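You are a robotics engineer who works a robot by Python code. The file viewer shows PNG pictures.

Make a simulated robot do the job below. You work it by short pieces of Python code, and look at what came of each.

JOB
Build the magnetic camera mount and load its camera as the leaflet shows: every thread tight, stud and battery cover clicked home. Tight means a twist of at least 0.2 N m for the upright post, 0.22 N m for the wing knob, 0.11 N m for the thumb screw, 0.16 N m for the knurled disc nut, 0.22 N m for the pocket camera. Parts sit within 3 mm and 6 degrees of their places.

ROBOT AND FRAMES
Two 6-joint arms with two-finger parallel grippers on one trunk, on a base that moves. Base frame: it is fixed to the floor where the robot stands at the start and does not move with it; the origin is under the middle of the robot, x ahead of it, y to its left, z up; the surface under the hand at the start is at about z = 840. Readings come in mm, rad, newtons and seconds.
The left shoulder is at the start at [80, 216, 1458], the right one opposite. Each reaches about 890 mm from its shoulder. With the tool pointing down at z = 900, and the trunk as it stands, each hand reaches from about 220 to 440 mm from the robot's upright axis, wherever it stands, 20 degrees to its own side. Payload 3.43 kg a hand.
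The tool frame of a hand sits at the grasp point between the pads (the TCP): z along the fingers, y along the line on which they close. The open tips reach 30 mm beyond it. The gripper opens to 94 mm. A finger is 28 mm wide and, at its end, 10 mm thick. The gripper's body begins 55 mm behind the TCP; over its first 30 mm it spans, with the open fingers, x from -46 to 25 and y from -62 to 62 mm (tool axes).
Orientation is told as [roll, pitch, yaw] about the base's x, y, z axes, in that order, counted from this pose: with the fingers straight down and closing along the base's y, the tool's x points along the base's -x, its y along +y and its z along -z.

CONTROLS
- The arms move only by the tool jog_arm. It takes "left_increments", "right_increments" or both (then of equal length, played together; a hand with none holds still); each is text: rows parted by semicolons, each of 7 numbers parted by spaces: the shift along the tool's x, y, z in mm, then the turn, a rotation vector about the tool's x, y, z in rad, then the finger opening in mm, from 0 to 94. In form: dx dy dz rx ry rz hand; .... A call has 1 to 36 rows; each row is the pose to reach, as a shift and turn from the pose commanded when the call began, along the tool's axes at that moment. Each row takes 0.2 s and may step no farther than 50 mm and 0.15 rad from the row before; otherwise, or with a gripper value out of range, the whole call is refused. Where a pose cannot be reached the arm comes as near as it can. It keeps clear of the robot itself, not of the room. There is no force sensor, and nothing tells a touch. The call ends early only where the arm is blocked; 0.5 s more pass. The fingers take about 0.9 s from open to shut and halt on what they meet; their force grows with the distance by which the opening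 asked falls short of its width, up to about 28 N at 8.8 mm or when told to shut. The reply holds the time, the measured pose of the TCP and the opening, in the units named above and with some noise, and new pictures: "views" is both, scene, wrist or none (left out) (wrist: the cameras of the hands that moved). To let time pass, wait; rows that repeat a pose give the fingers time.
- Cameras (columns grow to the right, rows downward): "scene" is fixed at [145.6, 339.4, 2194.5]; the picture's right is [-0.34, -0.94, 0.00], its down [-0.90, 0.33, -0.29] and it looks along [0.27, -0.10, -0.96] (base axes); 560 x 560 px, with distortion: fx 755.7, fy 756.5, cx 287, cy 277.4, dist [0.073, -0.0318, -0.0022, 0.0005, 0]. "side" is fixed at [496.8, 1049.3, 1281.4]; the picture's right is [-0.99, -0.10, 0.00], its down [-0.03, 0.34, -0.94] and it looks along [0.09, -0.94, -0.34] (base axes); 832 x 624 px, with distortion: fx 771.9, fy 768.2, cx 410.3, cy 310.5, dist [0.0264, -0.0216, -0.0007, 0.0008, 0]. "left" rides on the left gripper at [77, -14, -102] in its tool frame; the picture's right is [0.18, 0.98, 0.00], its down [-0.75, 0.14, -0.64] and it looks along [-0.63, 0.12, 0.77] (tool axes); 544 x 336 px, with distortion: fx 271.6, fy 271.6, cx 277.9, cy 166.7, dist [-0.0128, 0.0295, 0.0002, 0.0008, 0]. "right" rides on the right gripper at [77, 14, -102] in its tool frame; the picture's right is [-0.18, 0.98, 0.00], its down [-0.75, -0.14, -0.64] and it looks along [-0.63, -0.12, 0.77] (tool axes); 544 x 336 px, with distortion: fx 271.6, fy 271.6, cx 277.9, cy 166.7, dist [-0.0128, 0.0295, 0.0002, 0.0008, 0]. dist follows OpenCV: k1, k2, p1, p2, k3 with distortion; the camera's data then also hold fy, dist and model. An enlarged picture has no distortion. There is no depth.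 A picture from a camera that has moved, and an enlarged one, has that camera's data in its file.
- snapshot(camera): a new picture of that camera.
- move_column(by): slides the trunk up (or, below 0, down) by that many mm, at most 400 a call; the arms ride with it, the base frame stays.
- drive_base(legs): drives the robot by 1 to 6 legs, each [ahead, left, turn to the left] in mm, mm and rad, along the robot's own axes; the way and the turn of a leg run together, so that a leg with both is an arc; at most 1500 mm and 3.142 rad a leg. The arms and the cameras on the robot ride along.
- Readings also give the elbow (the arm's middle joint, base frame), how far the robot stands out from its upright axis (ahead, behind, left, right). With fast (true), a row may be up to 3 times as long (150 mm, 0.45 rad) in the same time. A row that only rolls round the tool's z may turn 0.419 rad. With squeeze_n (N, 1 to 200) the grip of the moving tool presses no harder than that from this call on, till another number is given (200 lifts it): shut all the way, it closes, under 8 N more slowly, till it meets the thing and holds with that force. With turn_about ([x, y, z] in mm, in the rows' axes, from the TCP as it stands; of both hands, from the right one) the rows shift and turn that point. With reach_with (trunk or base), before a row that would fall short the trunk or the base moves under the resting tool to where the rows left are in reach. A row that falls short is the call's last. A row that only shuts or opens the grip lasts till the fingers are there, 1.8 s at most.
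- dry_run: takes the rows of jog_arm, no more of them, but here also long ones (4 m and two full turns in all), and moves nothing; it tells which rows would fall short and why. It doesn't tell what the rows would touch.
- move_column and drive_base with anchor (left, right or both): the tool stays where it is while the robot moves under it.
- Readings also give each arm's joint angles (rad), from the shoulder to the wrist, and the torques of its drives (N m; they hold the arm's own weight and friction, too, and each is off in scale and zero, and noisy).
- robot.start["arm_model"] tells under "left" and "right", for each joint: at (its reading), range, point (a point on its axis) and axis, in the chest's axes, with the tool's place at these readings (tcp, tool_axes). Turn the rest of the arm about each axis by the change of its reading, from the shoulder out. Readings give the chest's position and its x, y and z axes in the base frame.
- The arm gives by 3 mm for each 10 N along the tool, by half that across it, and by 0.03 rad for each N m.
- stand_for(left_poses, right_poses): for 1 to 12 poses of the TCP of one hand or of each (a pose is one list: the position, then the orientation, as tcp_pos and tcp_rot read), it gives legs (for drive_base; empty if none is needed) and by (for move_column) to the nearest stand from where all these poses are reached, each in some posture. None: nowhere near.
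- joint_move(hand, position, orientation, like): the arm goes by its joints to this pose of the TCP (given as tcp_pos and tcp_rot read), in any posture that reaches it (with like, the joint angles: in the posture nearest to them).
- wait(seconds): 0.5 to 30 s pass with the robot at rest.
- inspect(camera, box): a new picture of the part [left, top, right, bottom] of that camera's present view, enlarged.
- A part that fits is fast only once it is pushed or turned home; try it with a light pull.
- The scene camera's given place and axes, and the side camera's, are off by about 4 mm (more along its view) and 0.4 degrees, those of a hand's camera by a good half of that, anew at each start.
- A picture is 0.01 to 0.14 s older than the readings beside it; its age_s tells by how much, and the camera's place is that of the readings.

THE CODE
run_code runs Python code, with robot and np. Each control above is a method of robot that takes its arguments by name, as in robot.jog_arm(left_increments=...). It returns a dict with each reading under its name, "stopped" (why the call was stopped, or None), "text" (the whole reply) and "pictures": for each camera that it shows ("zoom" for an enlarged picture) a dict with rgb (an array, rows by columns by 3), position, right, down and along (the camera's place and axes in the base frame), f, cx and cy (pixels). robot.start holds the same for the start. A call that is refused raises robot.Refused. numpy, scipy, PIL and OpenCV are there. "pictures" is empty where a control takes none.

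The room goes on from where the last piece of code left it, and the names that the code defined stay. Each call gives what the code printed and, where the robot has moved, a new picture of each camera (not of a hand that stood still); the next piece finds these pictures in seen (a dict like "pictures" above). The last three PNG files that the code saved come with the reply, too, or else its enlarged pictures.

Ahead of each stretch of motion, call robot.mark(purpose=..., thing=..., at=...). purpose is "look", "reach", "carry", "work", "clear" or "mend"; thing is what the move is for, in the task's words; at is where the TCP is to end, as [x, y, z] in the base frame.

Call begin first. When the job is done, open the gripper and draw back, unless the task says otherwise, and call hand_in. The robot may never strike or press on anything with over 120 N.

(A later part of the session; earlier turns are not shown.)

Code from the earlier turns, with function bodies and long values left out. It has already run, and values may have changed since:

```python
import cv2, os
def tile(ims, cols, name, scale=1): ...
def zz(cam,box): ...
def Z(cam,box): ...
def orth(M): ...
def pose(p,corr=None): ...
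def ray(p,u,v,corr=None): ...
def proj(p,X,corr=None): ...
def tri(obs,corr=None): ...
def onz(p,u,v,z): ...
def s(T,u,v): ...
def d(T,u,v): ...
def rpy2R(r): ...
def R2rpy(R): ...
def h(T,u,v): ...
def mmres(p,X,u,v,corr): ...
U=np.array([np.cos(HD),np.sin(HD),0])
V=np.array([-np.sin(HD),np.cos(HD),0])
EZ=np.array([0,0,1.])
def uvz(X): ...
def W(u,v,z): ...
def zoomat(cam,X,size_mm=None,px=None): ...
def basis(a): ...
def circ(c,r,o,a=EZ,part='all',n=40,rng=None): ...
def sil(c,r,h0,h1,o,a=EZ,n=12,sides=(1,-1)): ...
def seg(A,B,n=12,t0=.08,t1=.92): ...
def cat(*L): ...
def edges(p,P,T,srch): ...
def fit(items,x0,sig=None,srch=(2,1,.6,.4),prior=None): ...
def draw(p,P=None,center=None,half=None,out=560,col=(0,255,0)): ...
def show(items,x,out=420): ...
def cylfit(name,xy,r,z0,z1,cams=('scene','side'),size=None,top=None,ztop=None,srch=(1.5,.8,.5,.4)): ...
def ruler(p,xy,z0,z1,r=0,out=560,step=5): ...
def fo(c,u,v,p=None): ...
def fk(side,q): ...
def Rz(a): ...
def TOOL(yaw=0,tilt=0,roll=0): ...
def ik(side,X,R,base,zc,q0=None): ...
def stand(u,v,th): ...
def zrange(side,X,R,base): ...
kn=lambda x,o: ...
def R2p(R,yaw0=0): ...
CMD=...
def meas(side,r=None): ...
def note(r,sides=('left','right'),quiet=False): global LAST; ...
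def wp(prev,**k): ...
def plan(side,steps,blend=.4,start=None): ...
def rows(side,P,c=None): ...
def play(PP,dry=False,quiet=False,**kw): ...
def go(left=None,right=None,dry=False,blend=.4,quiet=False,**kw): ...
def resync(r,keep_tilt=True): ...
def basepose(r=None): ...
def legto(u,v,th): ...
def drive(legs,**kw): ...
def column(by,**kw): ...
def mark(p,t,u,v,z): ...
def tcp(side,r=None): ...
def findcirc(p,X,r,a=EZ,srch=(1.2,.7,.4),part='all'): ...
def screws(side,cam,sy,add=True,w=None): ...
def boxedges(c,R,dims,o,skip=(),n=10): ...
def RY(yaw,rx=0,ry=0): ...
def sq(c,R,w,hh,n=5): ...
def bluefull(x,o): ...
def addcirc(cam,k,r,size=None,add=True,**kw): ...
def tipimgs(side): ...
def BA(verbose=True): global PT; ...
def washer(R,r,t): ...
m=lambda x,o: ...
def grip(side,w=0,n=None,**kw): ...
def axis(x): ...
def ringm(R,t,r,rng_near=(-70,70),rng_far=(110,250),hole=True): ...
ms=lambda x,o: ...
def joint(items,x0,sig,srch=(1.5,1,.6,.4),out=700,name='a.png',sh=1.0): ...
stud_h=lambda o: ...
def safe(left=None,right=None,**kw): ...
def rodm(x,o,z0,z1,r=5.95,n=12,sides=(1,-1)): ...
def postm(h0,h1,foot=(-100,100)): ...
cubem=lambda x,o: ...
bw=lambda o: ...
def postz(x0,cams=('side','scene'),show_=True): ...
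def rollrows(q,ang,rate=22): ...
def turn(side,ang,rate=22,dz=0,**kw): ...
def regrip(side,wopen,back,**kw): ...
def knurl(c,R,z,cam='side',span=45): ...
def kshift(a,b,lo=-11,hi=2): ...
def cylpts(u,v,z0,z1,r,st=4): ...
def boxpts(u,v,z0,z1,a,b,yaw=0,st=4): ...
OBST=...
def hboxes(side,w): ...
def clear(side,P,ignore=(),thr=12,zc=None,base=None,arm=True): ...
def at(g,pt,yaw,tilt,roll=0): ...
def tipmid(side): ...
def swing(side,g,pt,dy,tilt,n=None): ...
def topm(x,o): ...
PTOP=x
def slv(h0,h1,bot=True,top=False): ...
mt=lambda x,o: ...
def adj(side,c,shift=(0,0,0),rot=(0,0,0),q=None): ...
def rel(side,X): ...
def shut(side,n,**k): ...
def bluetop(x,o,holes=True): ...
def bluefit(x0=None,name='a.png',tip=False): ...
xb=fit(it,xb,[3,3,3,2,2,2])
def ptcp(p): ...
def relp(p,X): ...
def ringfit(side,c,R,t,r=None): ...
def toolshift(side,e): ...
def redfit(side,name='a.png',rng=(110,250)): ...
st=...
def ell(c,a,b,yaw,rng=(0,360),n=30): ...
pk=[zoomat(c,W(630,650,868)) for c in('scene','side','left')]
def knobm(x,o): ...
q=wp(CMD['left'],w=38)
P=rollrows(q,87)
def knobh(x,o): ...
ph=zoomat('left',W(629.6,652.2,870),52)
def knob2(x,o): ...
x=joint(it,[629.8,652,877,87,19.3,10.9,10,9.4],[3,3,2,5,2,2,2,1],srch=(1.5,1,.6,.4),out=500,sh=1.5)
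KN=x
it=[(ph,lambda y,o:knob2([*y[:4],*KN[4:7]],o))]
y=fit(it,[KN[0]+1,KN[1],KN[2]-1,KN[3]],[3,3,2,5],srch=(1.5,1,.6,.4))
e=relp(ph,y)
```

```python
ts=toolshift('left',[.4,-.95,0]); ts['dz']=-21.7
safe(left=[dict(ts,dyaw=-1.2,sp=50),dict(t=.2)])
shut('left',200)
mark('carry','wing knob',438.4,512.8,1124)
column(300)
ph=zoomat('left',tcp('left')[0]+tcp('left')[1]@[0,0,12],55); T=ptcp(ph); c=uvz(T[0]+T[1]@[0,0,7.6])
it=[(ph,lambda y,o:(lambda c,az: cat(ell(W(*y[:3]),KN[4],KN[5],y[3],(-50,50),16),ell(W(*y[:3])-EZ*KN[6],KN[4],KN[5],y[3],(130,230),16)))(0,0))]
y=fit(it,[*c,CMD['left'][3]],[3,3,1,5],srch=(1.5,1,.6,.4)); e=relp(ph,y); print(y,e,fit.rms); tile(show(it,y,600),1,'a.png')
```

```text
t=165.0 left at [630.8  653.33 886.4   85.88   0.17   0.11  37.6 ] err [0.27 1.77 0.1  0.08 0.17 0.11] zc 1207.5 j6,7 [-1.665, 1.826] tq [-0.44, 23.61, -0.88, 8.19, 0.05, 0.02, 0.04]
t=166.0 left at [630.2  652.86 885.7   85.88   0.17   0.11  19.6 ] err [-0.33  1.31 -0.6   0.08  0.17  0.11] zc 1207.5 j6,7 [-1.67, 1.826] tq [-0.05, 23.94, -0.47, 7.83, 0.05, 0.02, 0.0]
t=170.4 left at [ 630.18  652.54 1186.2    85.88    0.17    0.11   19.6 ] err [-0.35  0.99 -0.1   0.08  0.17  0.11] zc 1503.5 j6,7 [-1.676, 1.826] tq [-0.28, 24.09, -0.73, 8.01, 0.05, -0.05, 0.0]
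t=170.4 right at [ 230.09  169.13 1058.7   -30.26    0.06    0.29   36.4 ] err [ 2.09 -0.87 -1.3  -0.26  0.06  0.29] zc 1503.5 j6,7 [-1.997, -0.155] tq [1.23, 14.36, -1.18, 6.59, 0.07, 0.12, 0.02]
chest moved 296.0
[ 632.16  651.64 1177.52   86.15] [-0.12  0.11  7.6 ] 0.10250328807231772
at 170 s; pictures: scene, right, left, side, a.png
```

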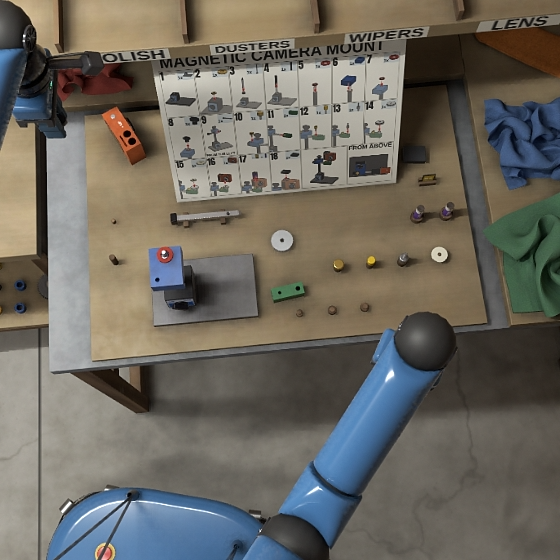

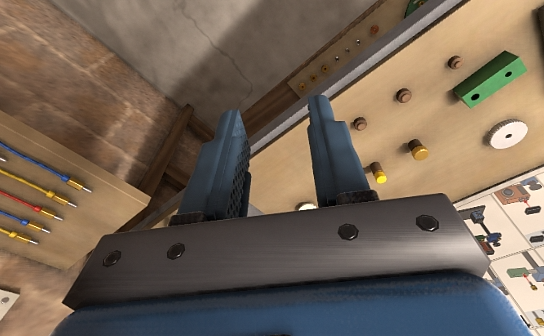

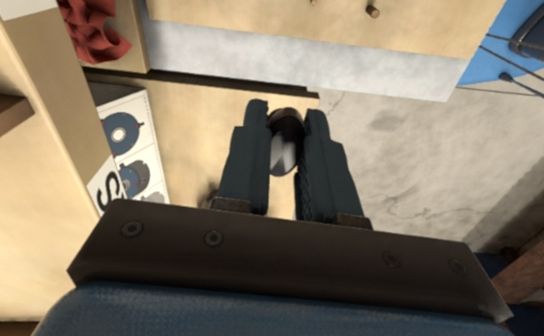

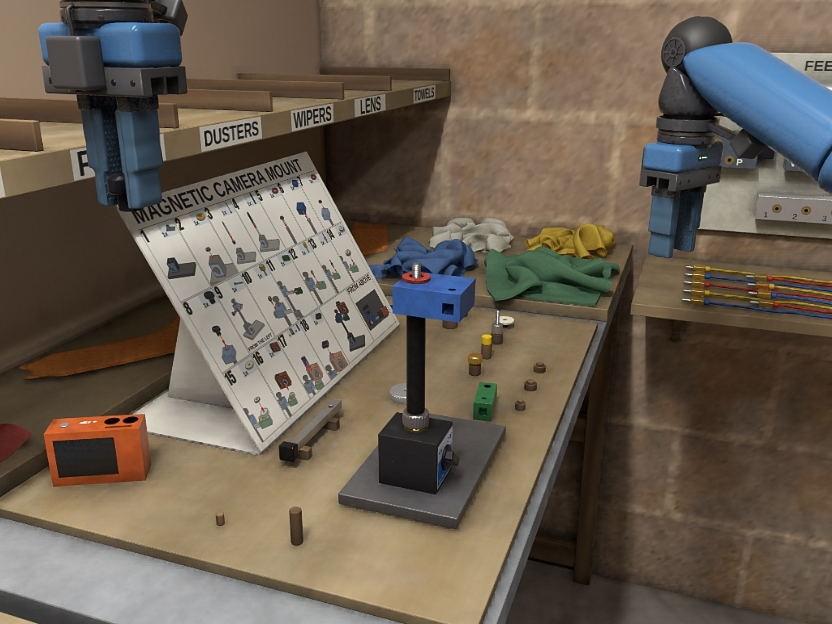

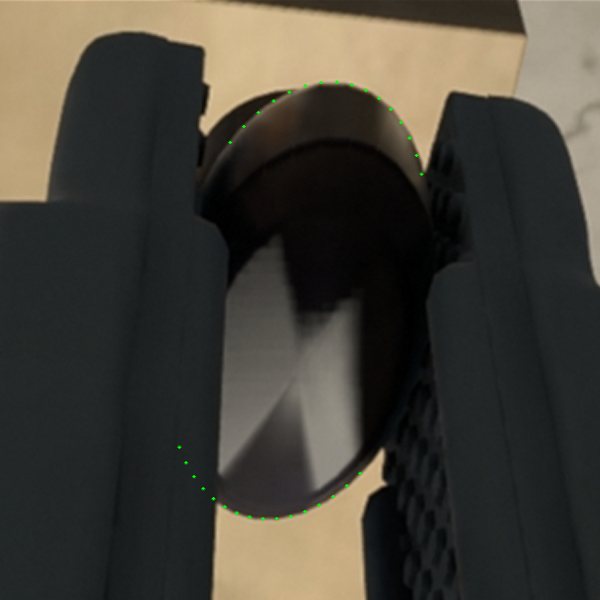

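```python
del OBST['knob']
st=[dict(u=480,v=540,z=1142,yaw=115),dict(u=438.9,v=512.4,z=1133,yaw=120,sp=120),dict(z=1125,sp=40),dict(t=.3)]
P=plan('left',st); P[:,6]=20; clear('left',P); safe(left=st)
T=tcp('left'); c=uvz(T[0]+T[1]@[0,0,32.8]); ps=zoomat('side',W(*c)); ph=zoomat('left',W(*c),55); pc=zoomat('scene',W(*c))
tile([ps['rgb'],cv2.resize(ph['rgb'],None,fx=1.5,fy=1.5),pc['rgb']],2,'a.png')
```

```text
clearance left {'post': (8.0, 'f+', 10.0)}
t=172.7 left at [ 439.14  512.46 1125.4   119.8    -0.17   -0.17   19.6 ] err [ 0.24  0.06  0.4  -0.2  -0.17 -0.17] zc 1503.5 j6,7 [-1.958, 2.763] tq [0.3, 19.22, -0.6, 7.65, 0.1, 0.04, -0.07]
at 173 s; pictures: scene, left, side, a.png
```

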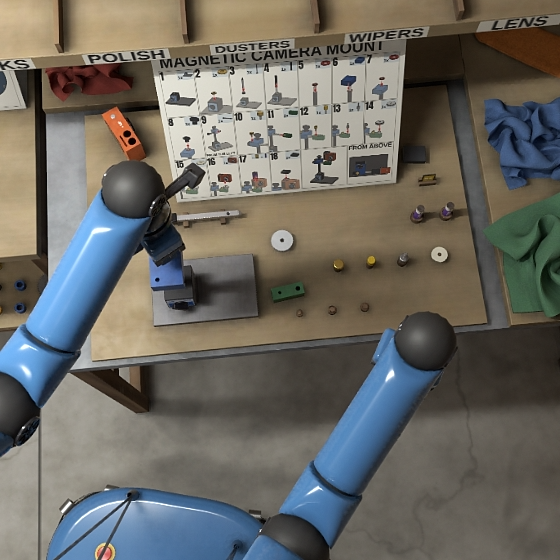

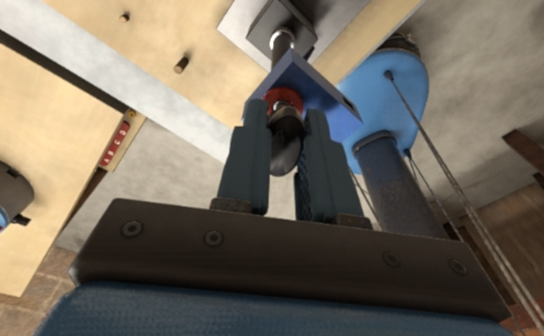

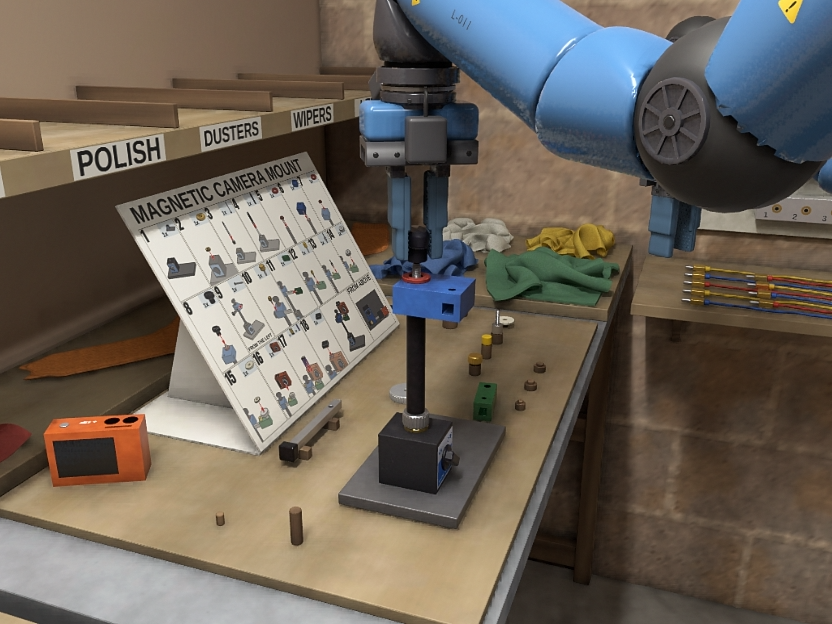

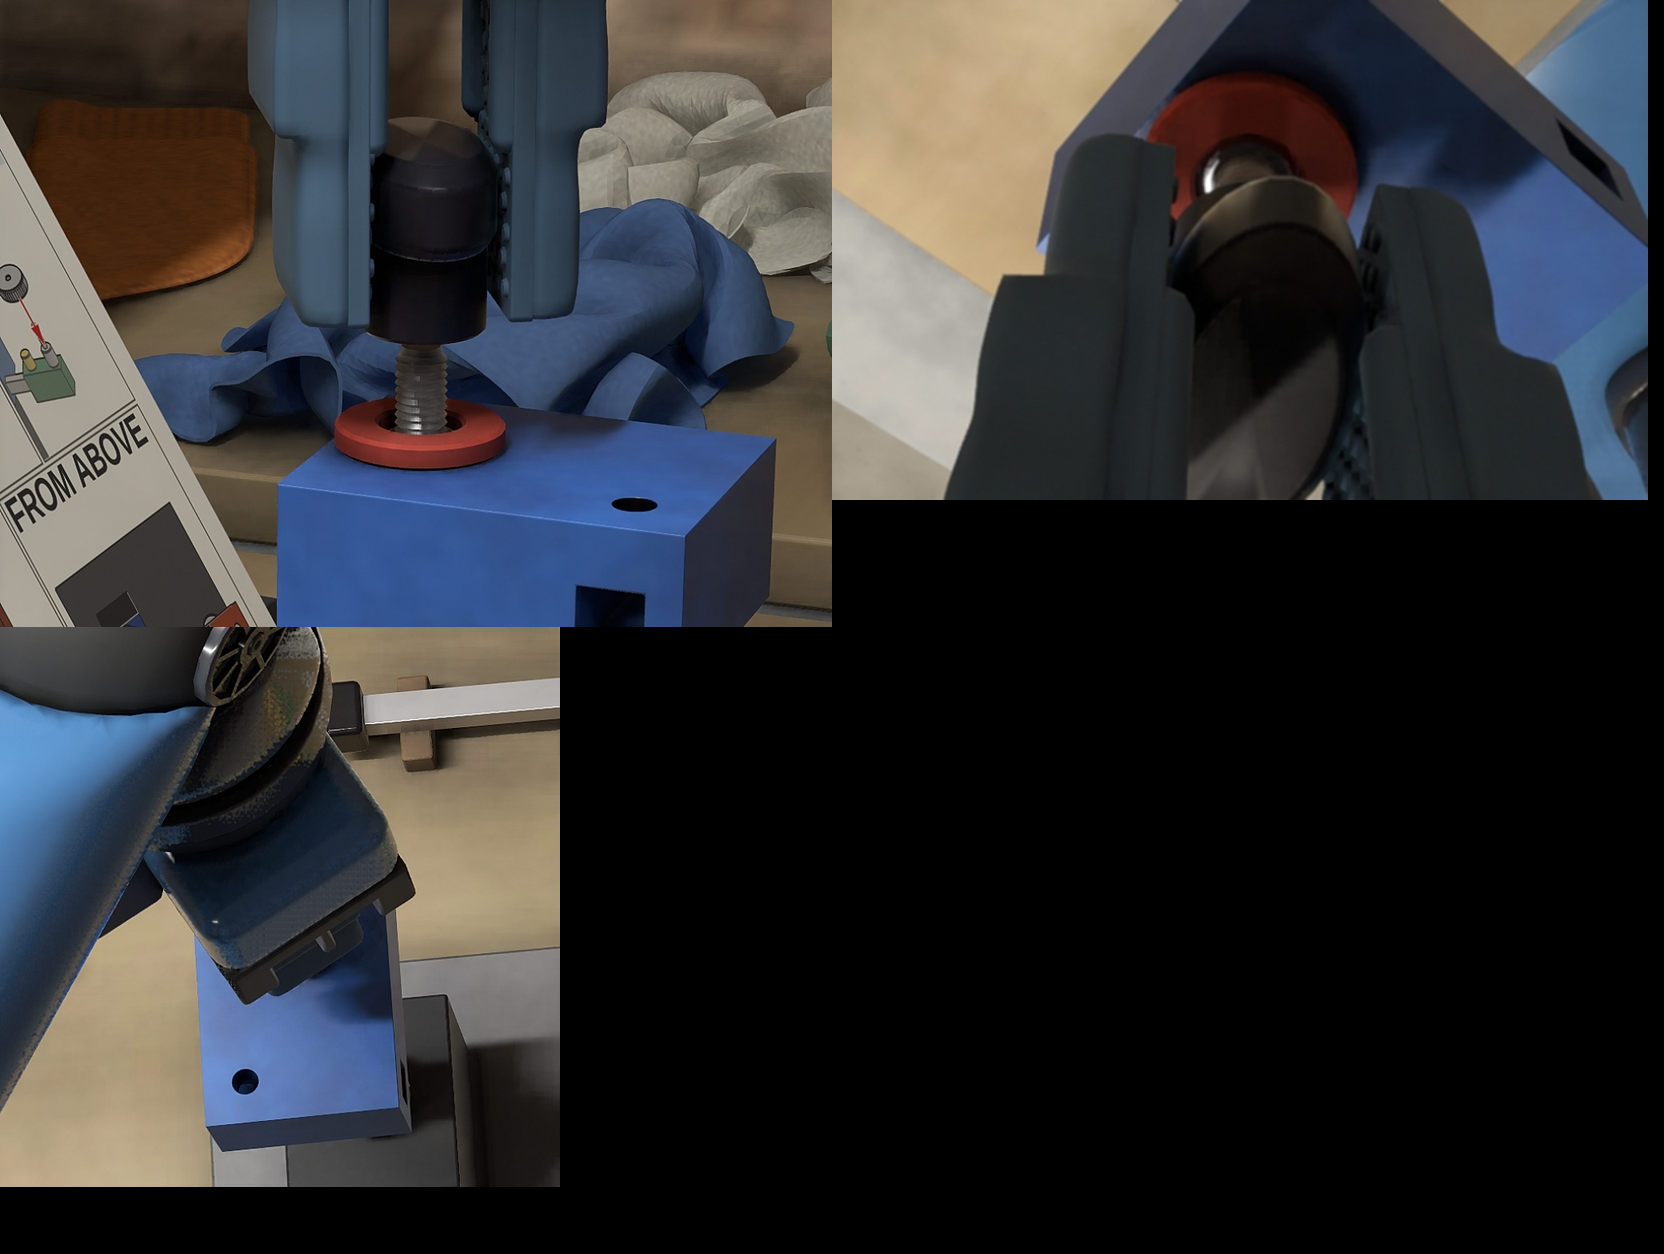

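```python
ky=CMD['left'][3]
mh=lambda x,o: cat(ell(W(*x[:3])+EZ*(25.17-KN[6]),KN[4],KN[5],ky,(130,230),16),ell(W(*x[:3])+EZ*25.17,KN[4],KN[5],ky,(-40,10),8),circ(W(PTOP[0],PTOP[1],1071.8),12.95,o,rng=(-45,45),n=16),circ(W(PTOP[0],PTOP[1],1074.2),12.95,o,rng=(60,100),n=6),circ(W(PTOP[0],PTOP[1],1074.2),12.95,o,rng=(-100,-60),n=6))
ms_=lambda x,o: cat(sil(W(*x[:3]),9.39,.5,4,o,n=6,sides=(1,)),circ(W(*x[:3]),9.39,o,rng=(-70,80),n=16))
x=joint([(ph,mh),(ps,ms_)],[438,512.5,1090.5],[3,3,3],srch=(2,1.2,.6,.4),out=560,sh=1.5); print('knob - post',x-PTOP)
```

```text
fit [ 437.86  513.09 1090.83] shift [array([ 0.01, -0.83,  2.57])] rms 0.10 (61, 74)
knob - post [-0.61  0.37  2.98]
at 173 s; pictures: a.png
```

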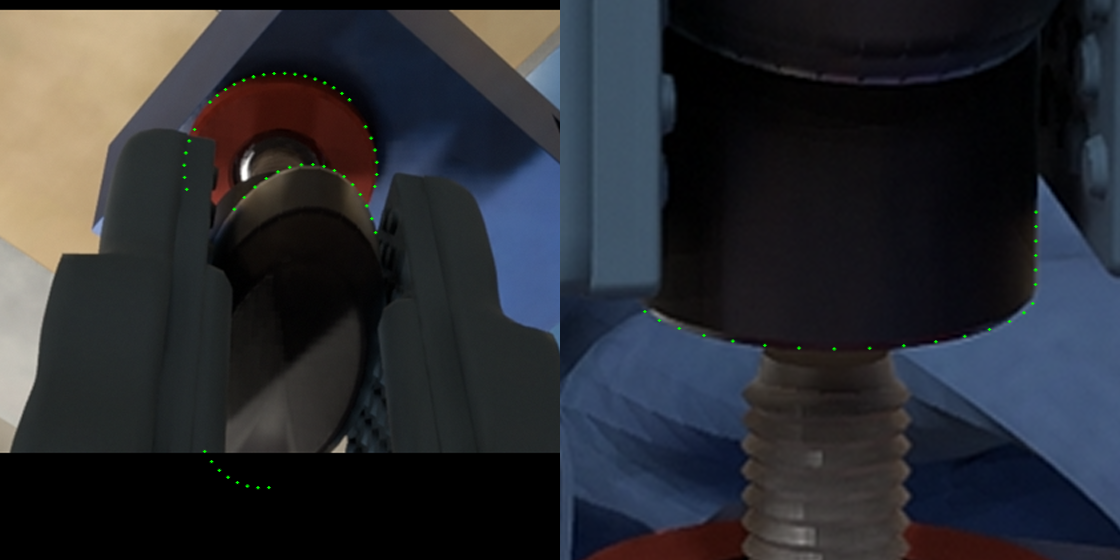

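```python
def knobz(z0,show_=True):
    ps=zoomat('side',W(PTOP[0],PTOP[1],z0))
    m=lambda x,o: circ(W(PTOP[0]+x[1]*.943,PTOP[1]+x[1]*.333,x[0]),9.39,o,rng=(-50,50),n=20)
    x=fit([(ps,m)],[z0,0],[3,.3],srch=(2,1,.6,.4)); print('knob bottom',x,round(fit.rms,2))
    tile([draw(ps,m(x,pose(ps)[0])[0],center=W(428,512.8,1075),half=300,out=700)],1,'a.png'); return x[0]
safe(left=[dict(du=.6,dv=-.35,t=.2),dict(dz=-9,sp=12),dict(t=.3)])
zk=knobz(1083)
```

```text
t=174.6 left at [ 438.44  512.79 1117.3   119.8    -0.17   -0.17   19.6 ] err [-1.06  0.74  1.3  -0.2  -0.17 -0.17] zc 1504.2 j6,7 [-1.932, 2.763] tq [0.12, 20.62, -0.84, 8.21, 0.03, 0.26, -0.03]
knob bottom [1081.29    0.04] 0.03
at 175 s; pictures: scene, left, side, a.png
```

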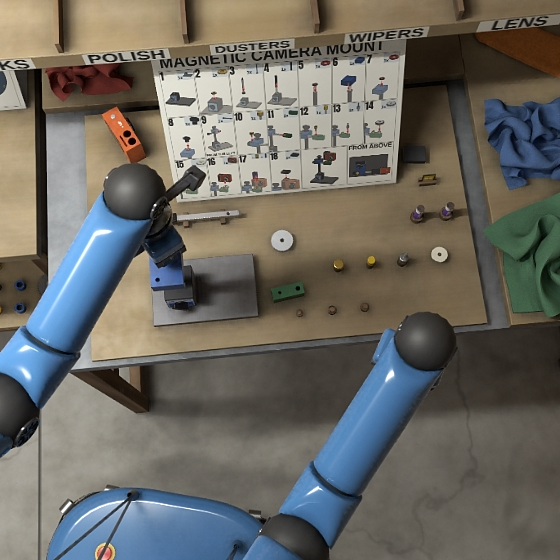

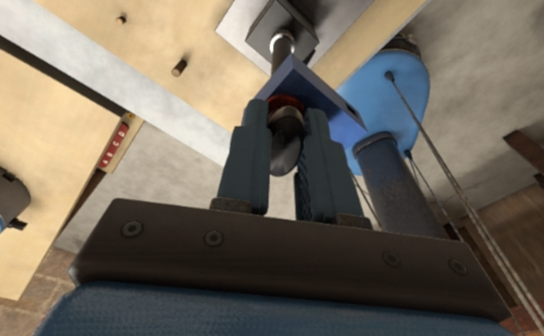

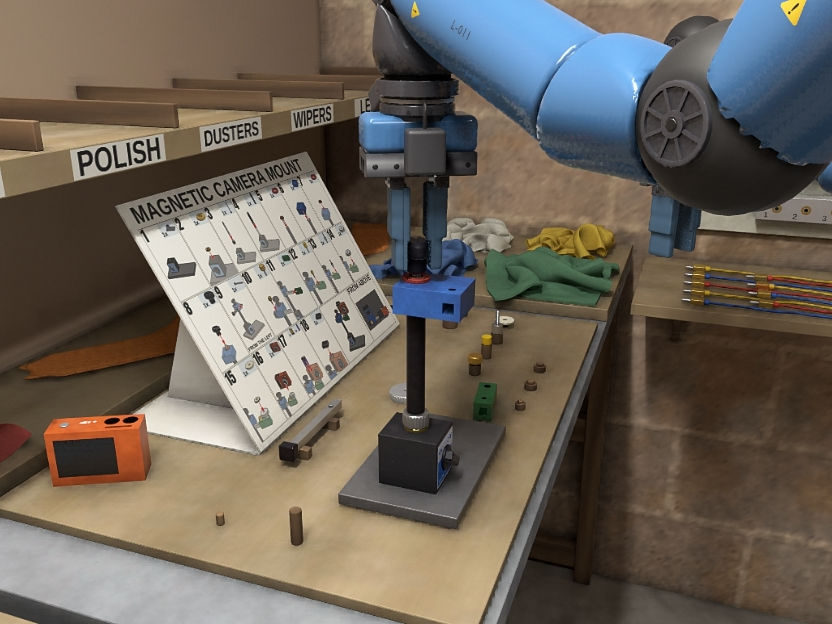

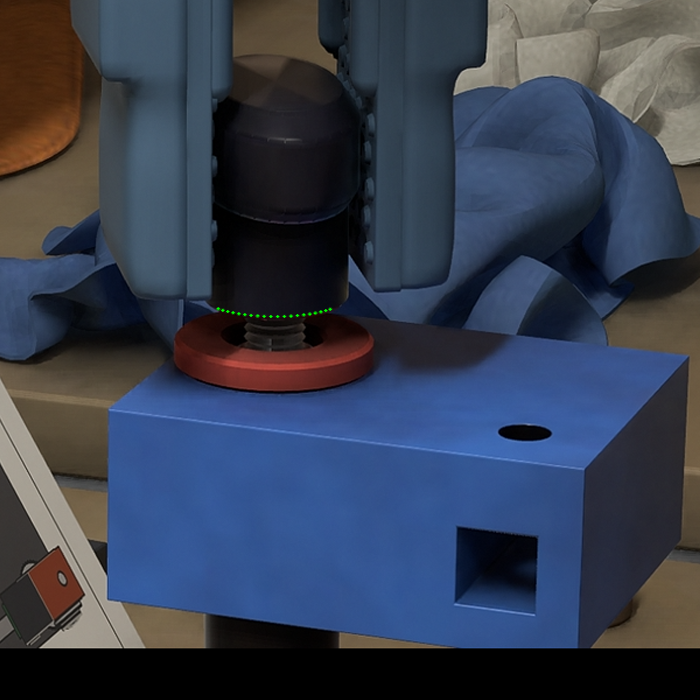

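```python
safe(left=[dict(dz=-3.6,sp=10),dict(t=.2)]); zk=knobz(1079.5)
mark('work','wing knob',438.4,512.8,1110)
turn('left',-327); zk=knobz(zk-1.1)
```

```text
t=175.7 left at [ 438.44  512.79 1117.2   119.8    -0.17   -0.11   19.6 ] err [-1.06  0.74  4.8  -0.2  -0.17 -0.11] zc 1504.0 j6,7 [-1.93, 2.763] tq [-0.21, 15.92, -0.79, 6.39, 0.1, 0.29, 0.01]
knob bottom [1078.82   -0.11] 0.1
t=179.3 left at [ 438.56  512.72 1114.3  -207.02   -0.06    0.11   19.6 ] err [-0.94  0.67  1.9  -0.02 -0.06  0.11] zc 1503.9 j6,7 [-1.929, -2.939] tq [-0.22, 17.51, -0.61, 6.95, 0.08, 0.38, -0.04]
knob bottom [1077.57    0.01] 0.13
at 179 s; pictures: scene, left, side, a.png
```

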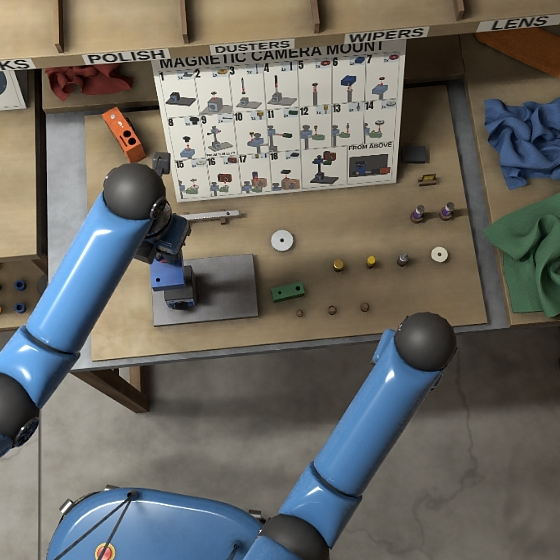

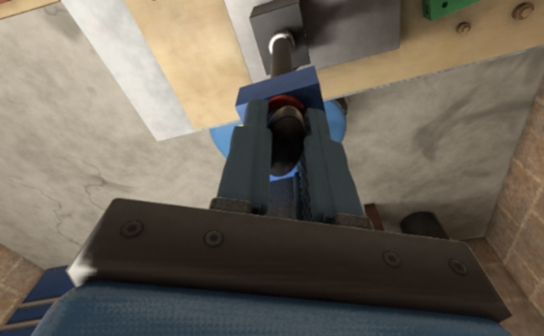

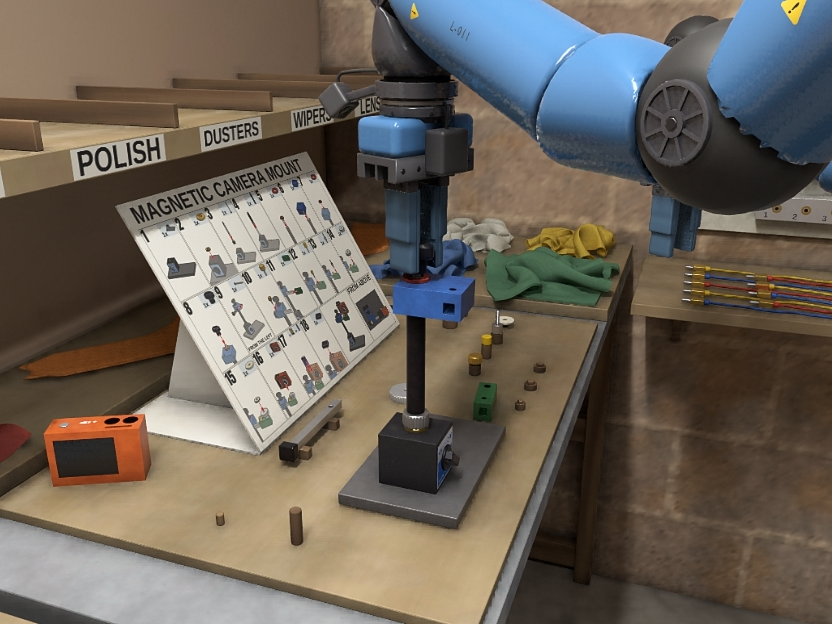

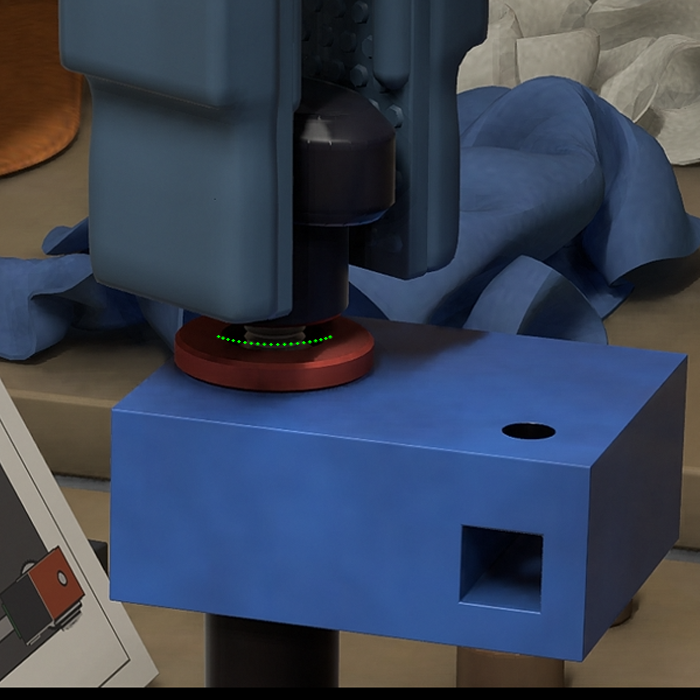

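```python
def blueside(x,o):
    R=RY(x[3],x[4],x[5]); c=W(*x[:3]); P=lambda a,b,h_: c+R@[a,b,h_]
    return cat(seg(P(-31.42,24.95,0),P(-31.42,24.95,-25.8)),seg(P(-31.42,-24.95,0),P(-31.42,-24.95,-25.8)),seg(P(-31.42,24.95,0),P(-31.42,-24.95,0)),seg(P(-31.42,24.95,-25.8),P(-31.42,-24.95,-25.8)),
      seg(P(-31.42,24.95,0),P(31.42,24.95,0)),seg(P(-31.42,24.95,-25.8),P(31.42,24.95,-25.8)),seg(P(31.42,24.95,0),P(31.42,24.95,-25.8)),sq(P(-20.44,24.95,-14.89),R,10.6,10.6))
def bluescene(x,o):
    R=RY(x[3],x[4],x[5]); c=W(*x[:3]); P=lambda a,b,h_: c+R@[a,b,h_]
    return cat(seg(P(-31.42,24.95,0),P(-31.42,-24.95,0)),seg(P(-31.42,24.95,-25.8),P(-31.42,-24.95,-25.8)),seg(P(-31.42,24.95,0),P(-5,24.95,0),8),seg(P(-31.42,-24.95,0),P(-5,-24.95,0),8),circ(P(-20.44,13.95,0),3.28,o,n=14))
def bluenow(name='b.png',scene=True):
    global xb
    it=[(zoomat('side',W(421,512.7,1065)),blueside)]+([(zoomat('scene',W(421,512.7,1065)),bluescene)] if scene else [])
    xb=fit(it,xb,[2,2,2,5,2,2] if scene else [.5,.5,.5,5,1,1],srch=(2,1,.6,.4)); print('blue',xb,round(fit.rms,2)); tile(show(it,xb,500),2,name)
bluenow()
def knobz(z0):
    ps=zoomat('side',W(PTOP[0],PTOP[1],z0))
    m=lambda x,o: circ(W(PTOP[0],PTOP[1],x[0]),9.39,o,rng=(20,75),n=14)
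    x=fit([(ps,m)],[z0],[3],srch=(.8,.6,.4)); print('knob bottom',x,round(fit.rms,2))
    tile([draw(ps,m(x,pose(ps)[0])[0],center=W(438,512.8,1080),half=150,out=600)],1,'a.png'); return x[0]
zk=knobz(1080.2)
```

```text
blue [ 420.81  512.33 1071.74    1.74   -0.9    -0.95] 0.12
knob bottom [1079.8] 0.17
at 179 s; pictures: b.png, a.png
```

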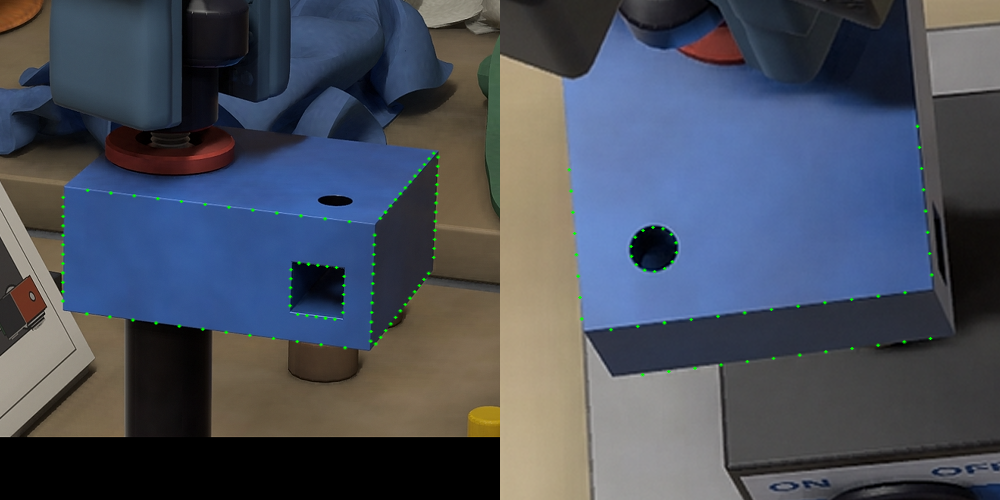

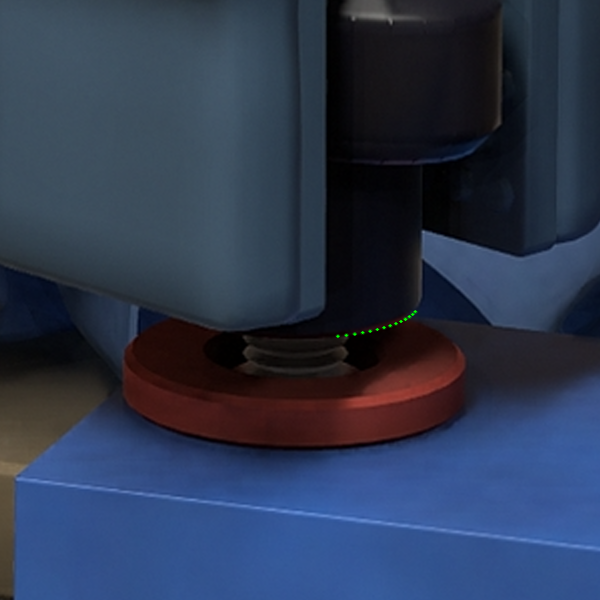

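```python
def regrip(side,wopen,back,dz=0,**kw):
    q=wp(CMD[side],w=wopen); P=[q]
    if dz: q=wp(q,dz=dz); P.append(q)
    P+=rollrows(q,back); P+=[P[-1],wp(P[-1],w=0)]; return play({side:np.array(P)},**kw)
regrip('left',50,337,dz=2); turn('left',-337,dz=-1); zk=knobz(zk-1.2); bluenow()
```

```text
t=185.2 left at [ 438.87  513.11 1114.7   130.12    0.11    0.     20.7 ] err [-0.63  1.06  0.3   0.12  0.11  0.  ] zc 1504.3 j6,7 [-1.929, 2.943] tq [-0.65, 18.54, -0.72, 7.47, 0.17, 0.02, -0.04]
t=189.3 left at [ 439.62  513.41 1113.3  -207.25    0.06   -0.06   20.7 ] err [ 0.12  1.36 -0.1  -0.25  0.06 -0.06] zc 1504.3 j6,7 [-1.925, -2.943] tq [-0.22, 18.43, -0.86, 6.96, 0.09, -0.04, -0.05]
knob bottom [1078.6] 0.08
blue [ 420.8   511.9  1071.57    2.84   -0.55   -1.  ] 0.12
at 189 s; pictures: scene, side, a.png, b.png
```

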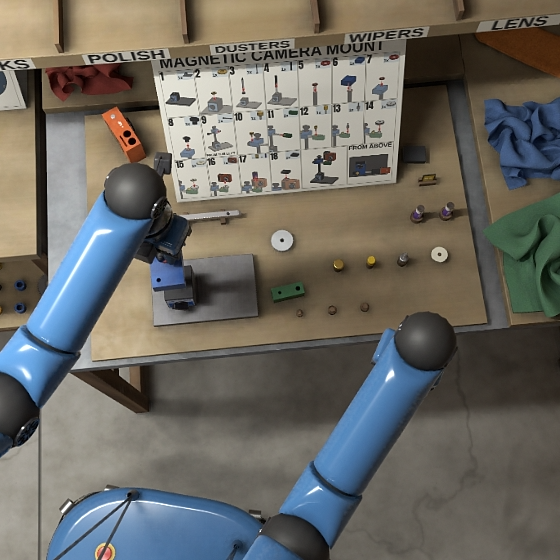

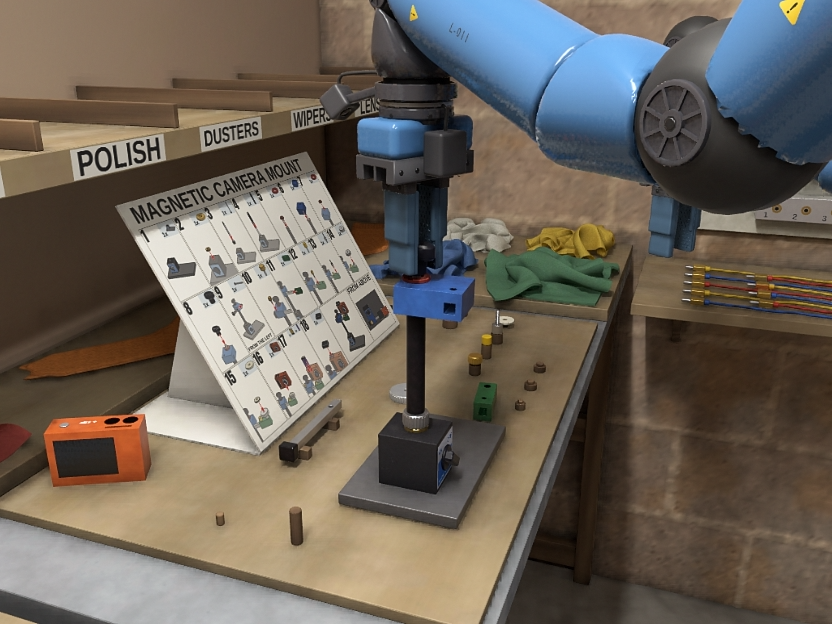

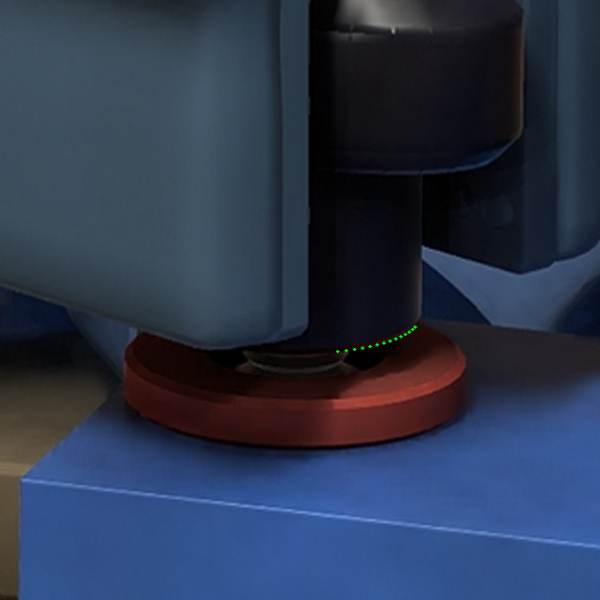

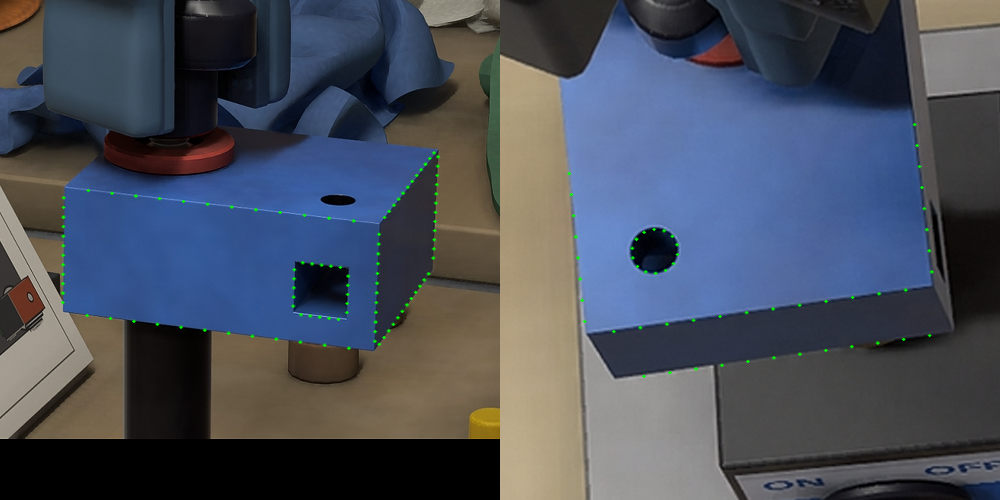

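```python
OBST['lefthand']=np.vstack([cylpts(438.4,512.8,1079,1168,45,6),cylpts(438.4,512.8,1168,1205,62,8),cylpts(438.4,512.8,1200,1270,110,10)])
CMD['right'][:2]+=[1.5,-.6]
gh=[398,512.7,1056]; g=at(gh,[0,0,20],0,65)
st=[dict(at([330,400,1062],[0,0,20],-8,45),w=70),at([350,512.7,1066],[0,0,20],0,65),dict(g,sp=70),dict(t=.3)]
clear('right',plan('right',st),thr=25); go(right=st,dry=True)
```

```text
clearance right {'blue': (10.0, 'f-', 14.0), 'lefthand': (10.9, 'f+', 15.0)}
16 rows: every row is in reach
at 189 s; pictures: scene, side
```

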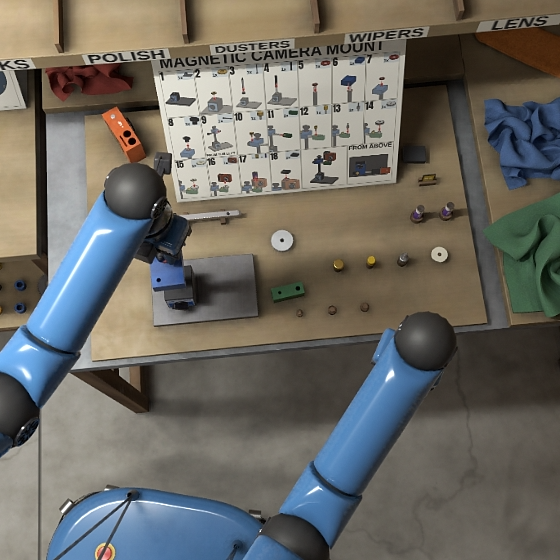

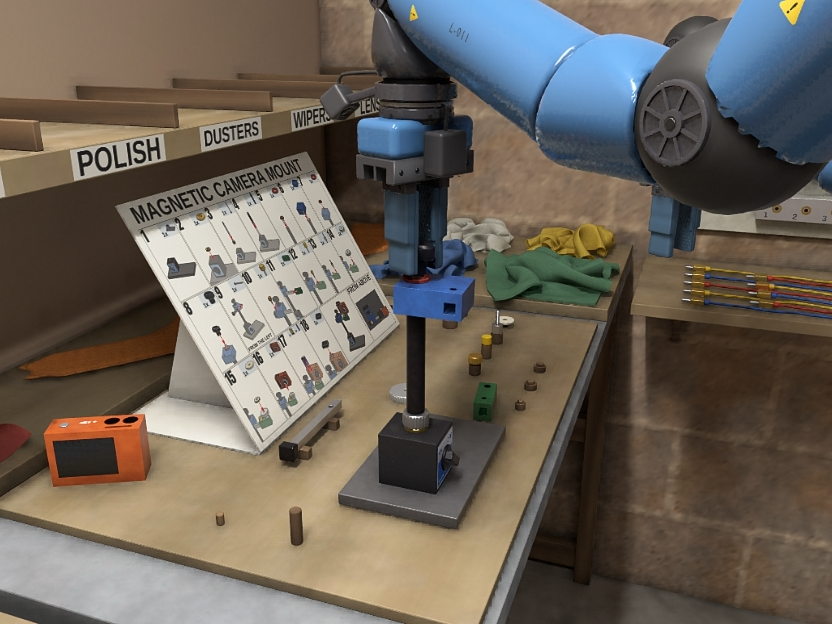

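```python
mark('reach','blue clamp block',g['u'],g['v'],g['z'])
safe(right=st)
ph=zoomat('right',W(438.4,512.7,1030),70)
it=[(ph,lambda x,o:sil(W(438.45,x[0],0),8.95,1005,1038,o,n=14))]
x=fit(it,[512.7],srch=(3,1.5,.6,.4)); e=relp(ph,[438.45,x[0],1030]); print(x,fit.rms,e); tile(show(it,x,500),1,'a.png')
```

```text
t=192.5 right at [ 380.38  511.98 1063.1    -0.     65.03   -0.11   69.5 ] err [ 0.5  -0.72 -1.35 -0.    0.03 -0.11] zc 1504.3 j6,7 [-0.62, 0.356] tq [0.62, 8.55, -1.31, 8.0, -0.18, 1.35, 0.08]
[512.81] 0.08214663986160034 [ 6.25  0.77 68.4 ]
at 193 s; pictures: scene, right, side, a.png
```

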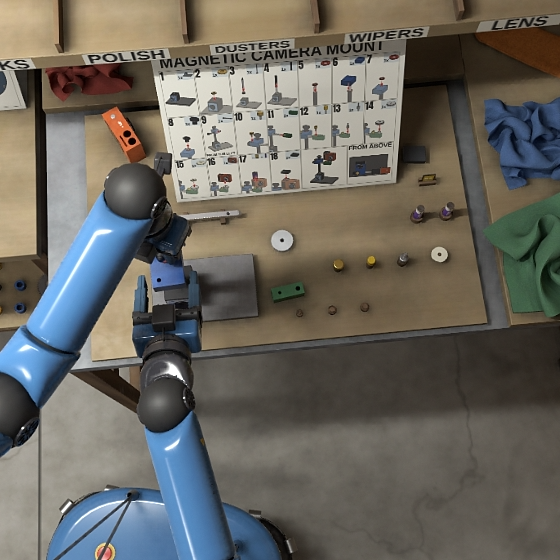

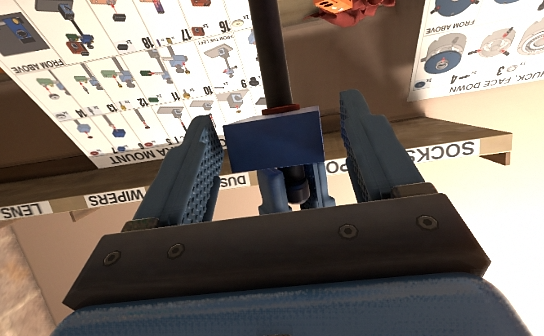

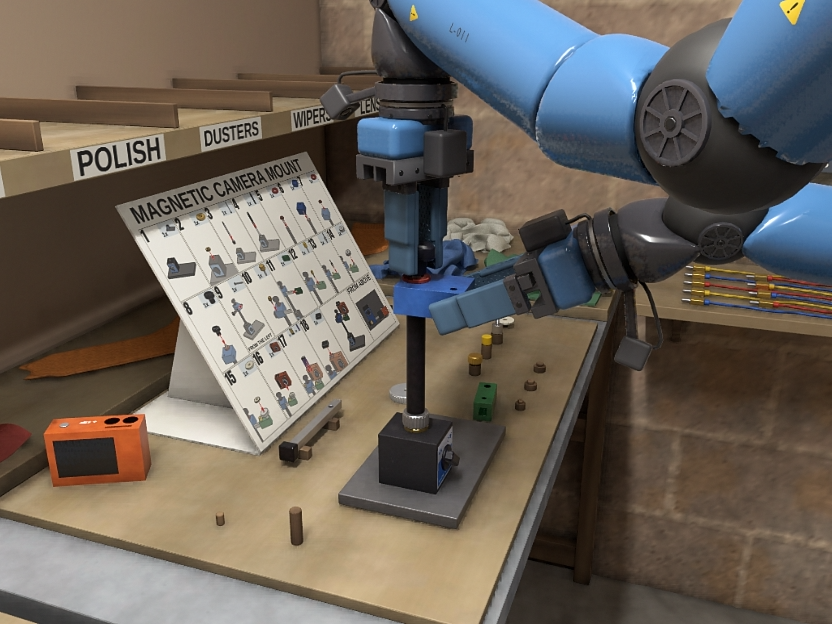

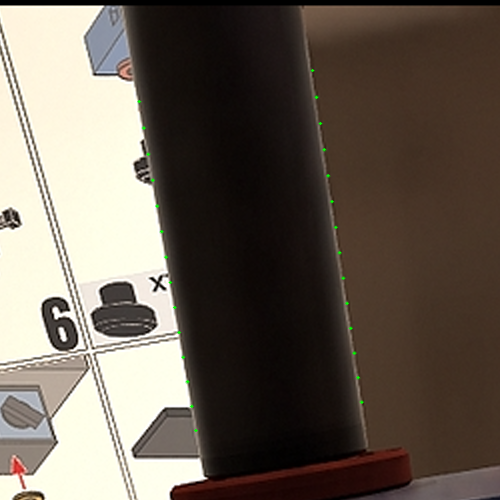

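```python
shut('right',16,dv=.7)
def blueheld(name='b.png'):
    global xb
    def ms(x,o):
        R=RY(x[3],x[4],x[5]); c=W(*x[:3]); P=lambda a,b,h_: c+R@[a,b,h_]
        return cat(seg(P(0,24.95,0),P(31.42,24.95,0)),seg(P(12,24.95,-25.8),P(31.42,24.95,-25.8),8),seg(P(31.42,24.95,0),P(31.42,24.95,-25.8)),circ(P(-20.44,13.95,0),3.28,o,n=12))
    def mc(x,o):
        R=RY(x[3],x[4],x[5]); c=W(*x[:3]); P=lambda a,b,h_: c+R@[a,b,h_]
        return cat(seg(P(-28,24.95,0),P(5,24.95,0),10),seg(P(-25,-24.95,0),P(-5,-24.95,0),8),circ(P(-20.44,13.95,0),3.28,o,n=14),seg(P(-31.42,22,0),P(-31.42,8,0),6))
    it=[(zoomat('side',W(421,512.7,1065)),ms),(zoomat('scene',W(421,512.7,1065)),mc)]
    xb=fit(it,[420.9,512.7,1071.5,0,0,-.7],[1,1,1,5,1,1],srch=(1.5,1,.6,.4)); print('blue',xb,round(fit.rms,2)); tile(show(it,xb,500),2,name)
blueheld()
```

```text
t=194.8 right at [ 380.89  512.01 1064.7     0.05   65.03   -0.11   50.  ] err [ 1.01 -1.39  0.25  0.05  0.03 -0.11] zc 1504.3 j6,7 [-0.621, 0.356] tq [1.06, 7.82, -1.25, 7.66, -0.11, 1.19, 0.07]
blue [ 420.82  512.7  1071.85    0.25   -1.55   -0.83] 0.09
at 195 s; pictures: scene, right, side, b.png
```

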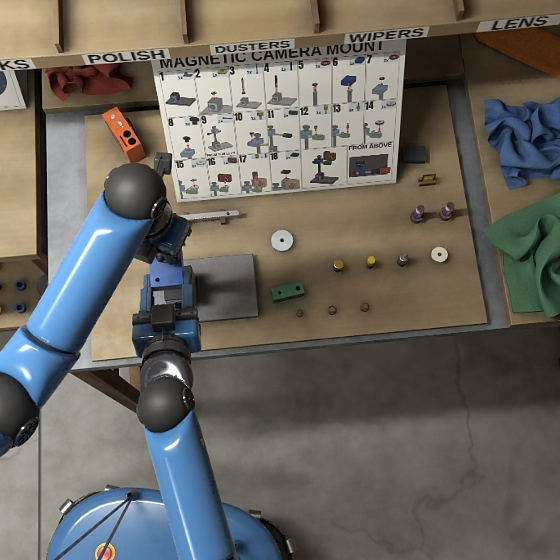

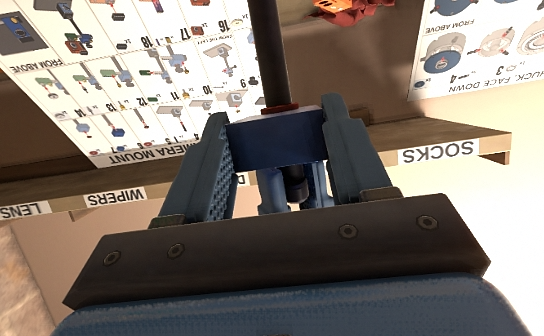

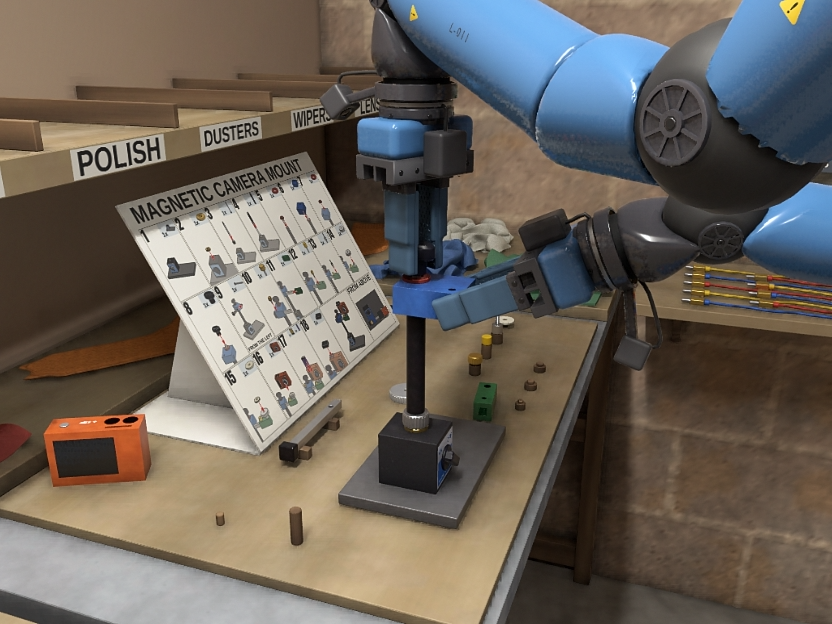

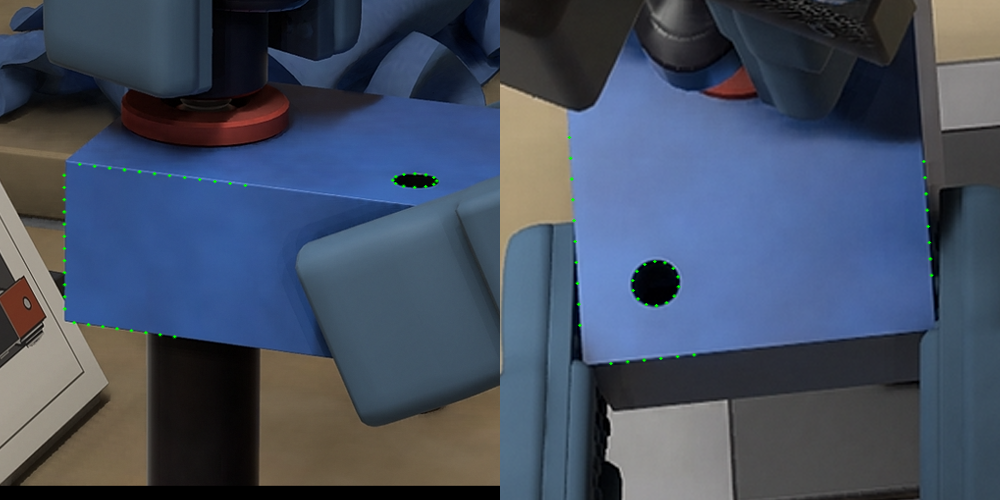

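```python
mark('work','wing knob',438.4,512.8,1110)
for i in range(2):
    regrip('left',50,337,dz=.3); turn('left',-337,dz=-1); zk=knobz(zk-1.2)
blueheld()
```

```text
t=200.9 left at [ 438.17  513.03 1114.1   130.12   -0.06   -0.06   20.9 ] err [-1.33  0.98  0.4   0.12 -0.06 -0.06] zc 1504.3 j6,7 [-1.93, 2.944] tq [-2.14, 18.77, -0.59, 7.66, 0.39, -0.13, -0.11]
t=205.0 left at [ 437.7   513.22 1113.4  -207.14   -0.06    0.     20.9 ] err [-1.8   1.17  0.7  -0.14 -0.06  0.  ] zc 1504.3 j6,7 [-1.927, -2.941] tq [-0.2, 18.74, -0.78, 7.47, -0.01, 0.01, -0.02]
knob bottom [1077.42] 0.11
t=210.6 left at [ 438.19  512.93 1113.3   129.83   -0.11    0.06   21.1 ] err [-1.31  0.88  0.3  -0.17 -0.11  0.06] zc 1504.3 j6,7 [-1.923, 2.941] tq [0.65, 19.12, -0.74, 8.11, -0.14, 0.1, -0.01]
t=215.1 left at [ 438.45  513.93 1111.1  -207.08   -0.11    0.17   20.7 ] err [-1.05  1.88 -0.9  -0.08 -0.11  0.17] zc 1504.3 j6,7 [-1.922, -2.941] tq [0.24, 20.66, -0.77, 8.35, 0.0, 0.02, -0.03]
knob bottom [1076.12] 0.12
blue [ 420.86  512.54 1072.     -0.23   -1.41   -0.4 ] 0.08
at 215 s; pictures: scene, side, a.png, b.png
```

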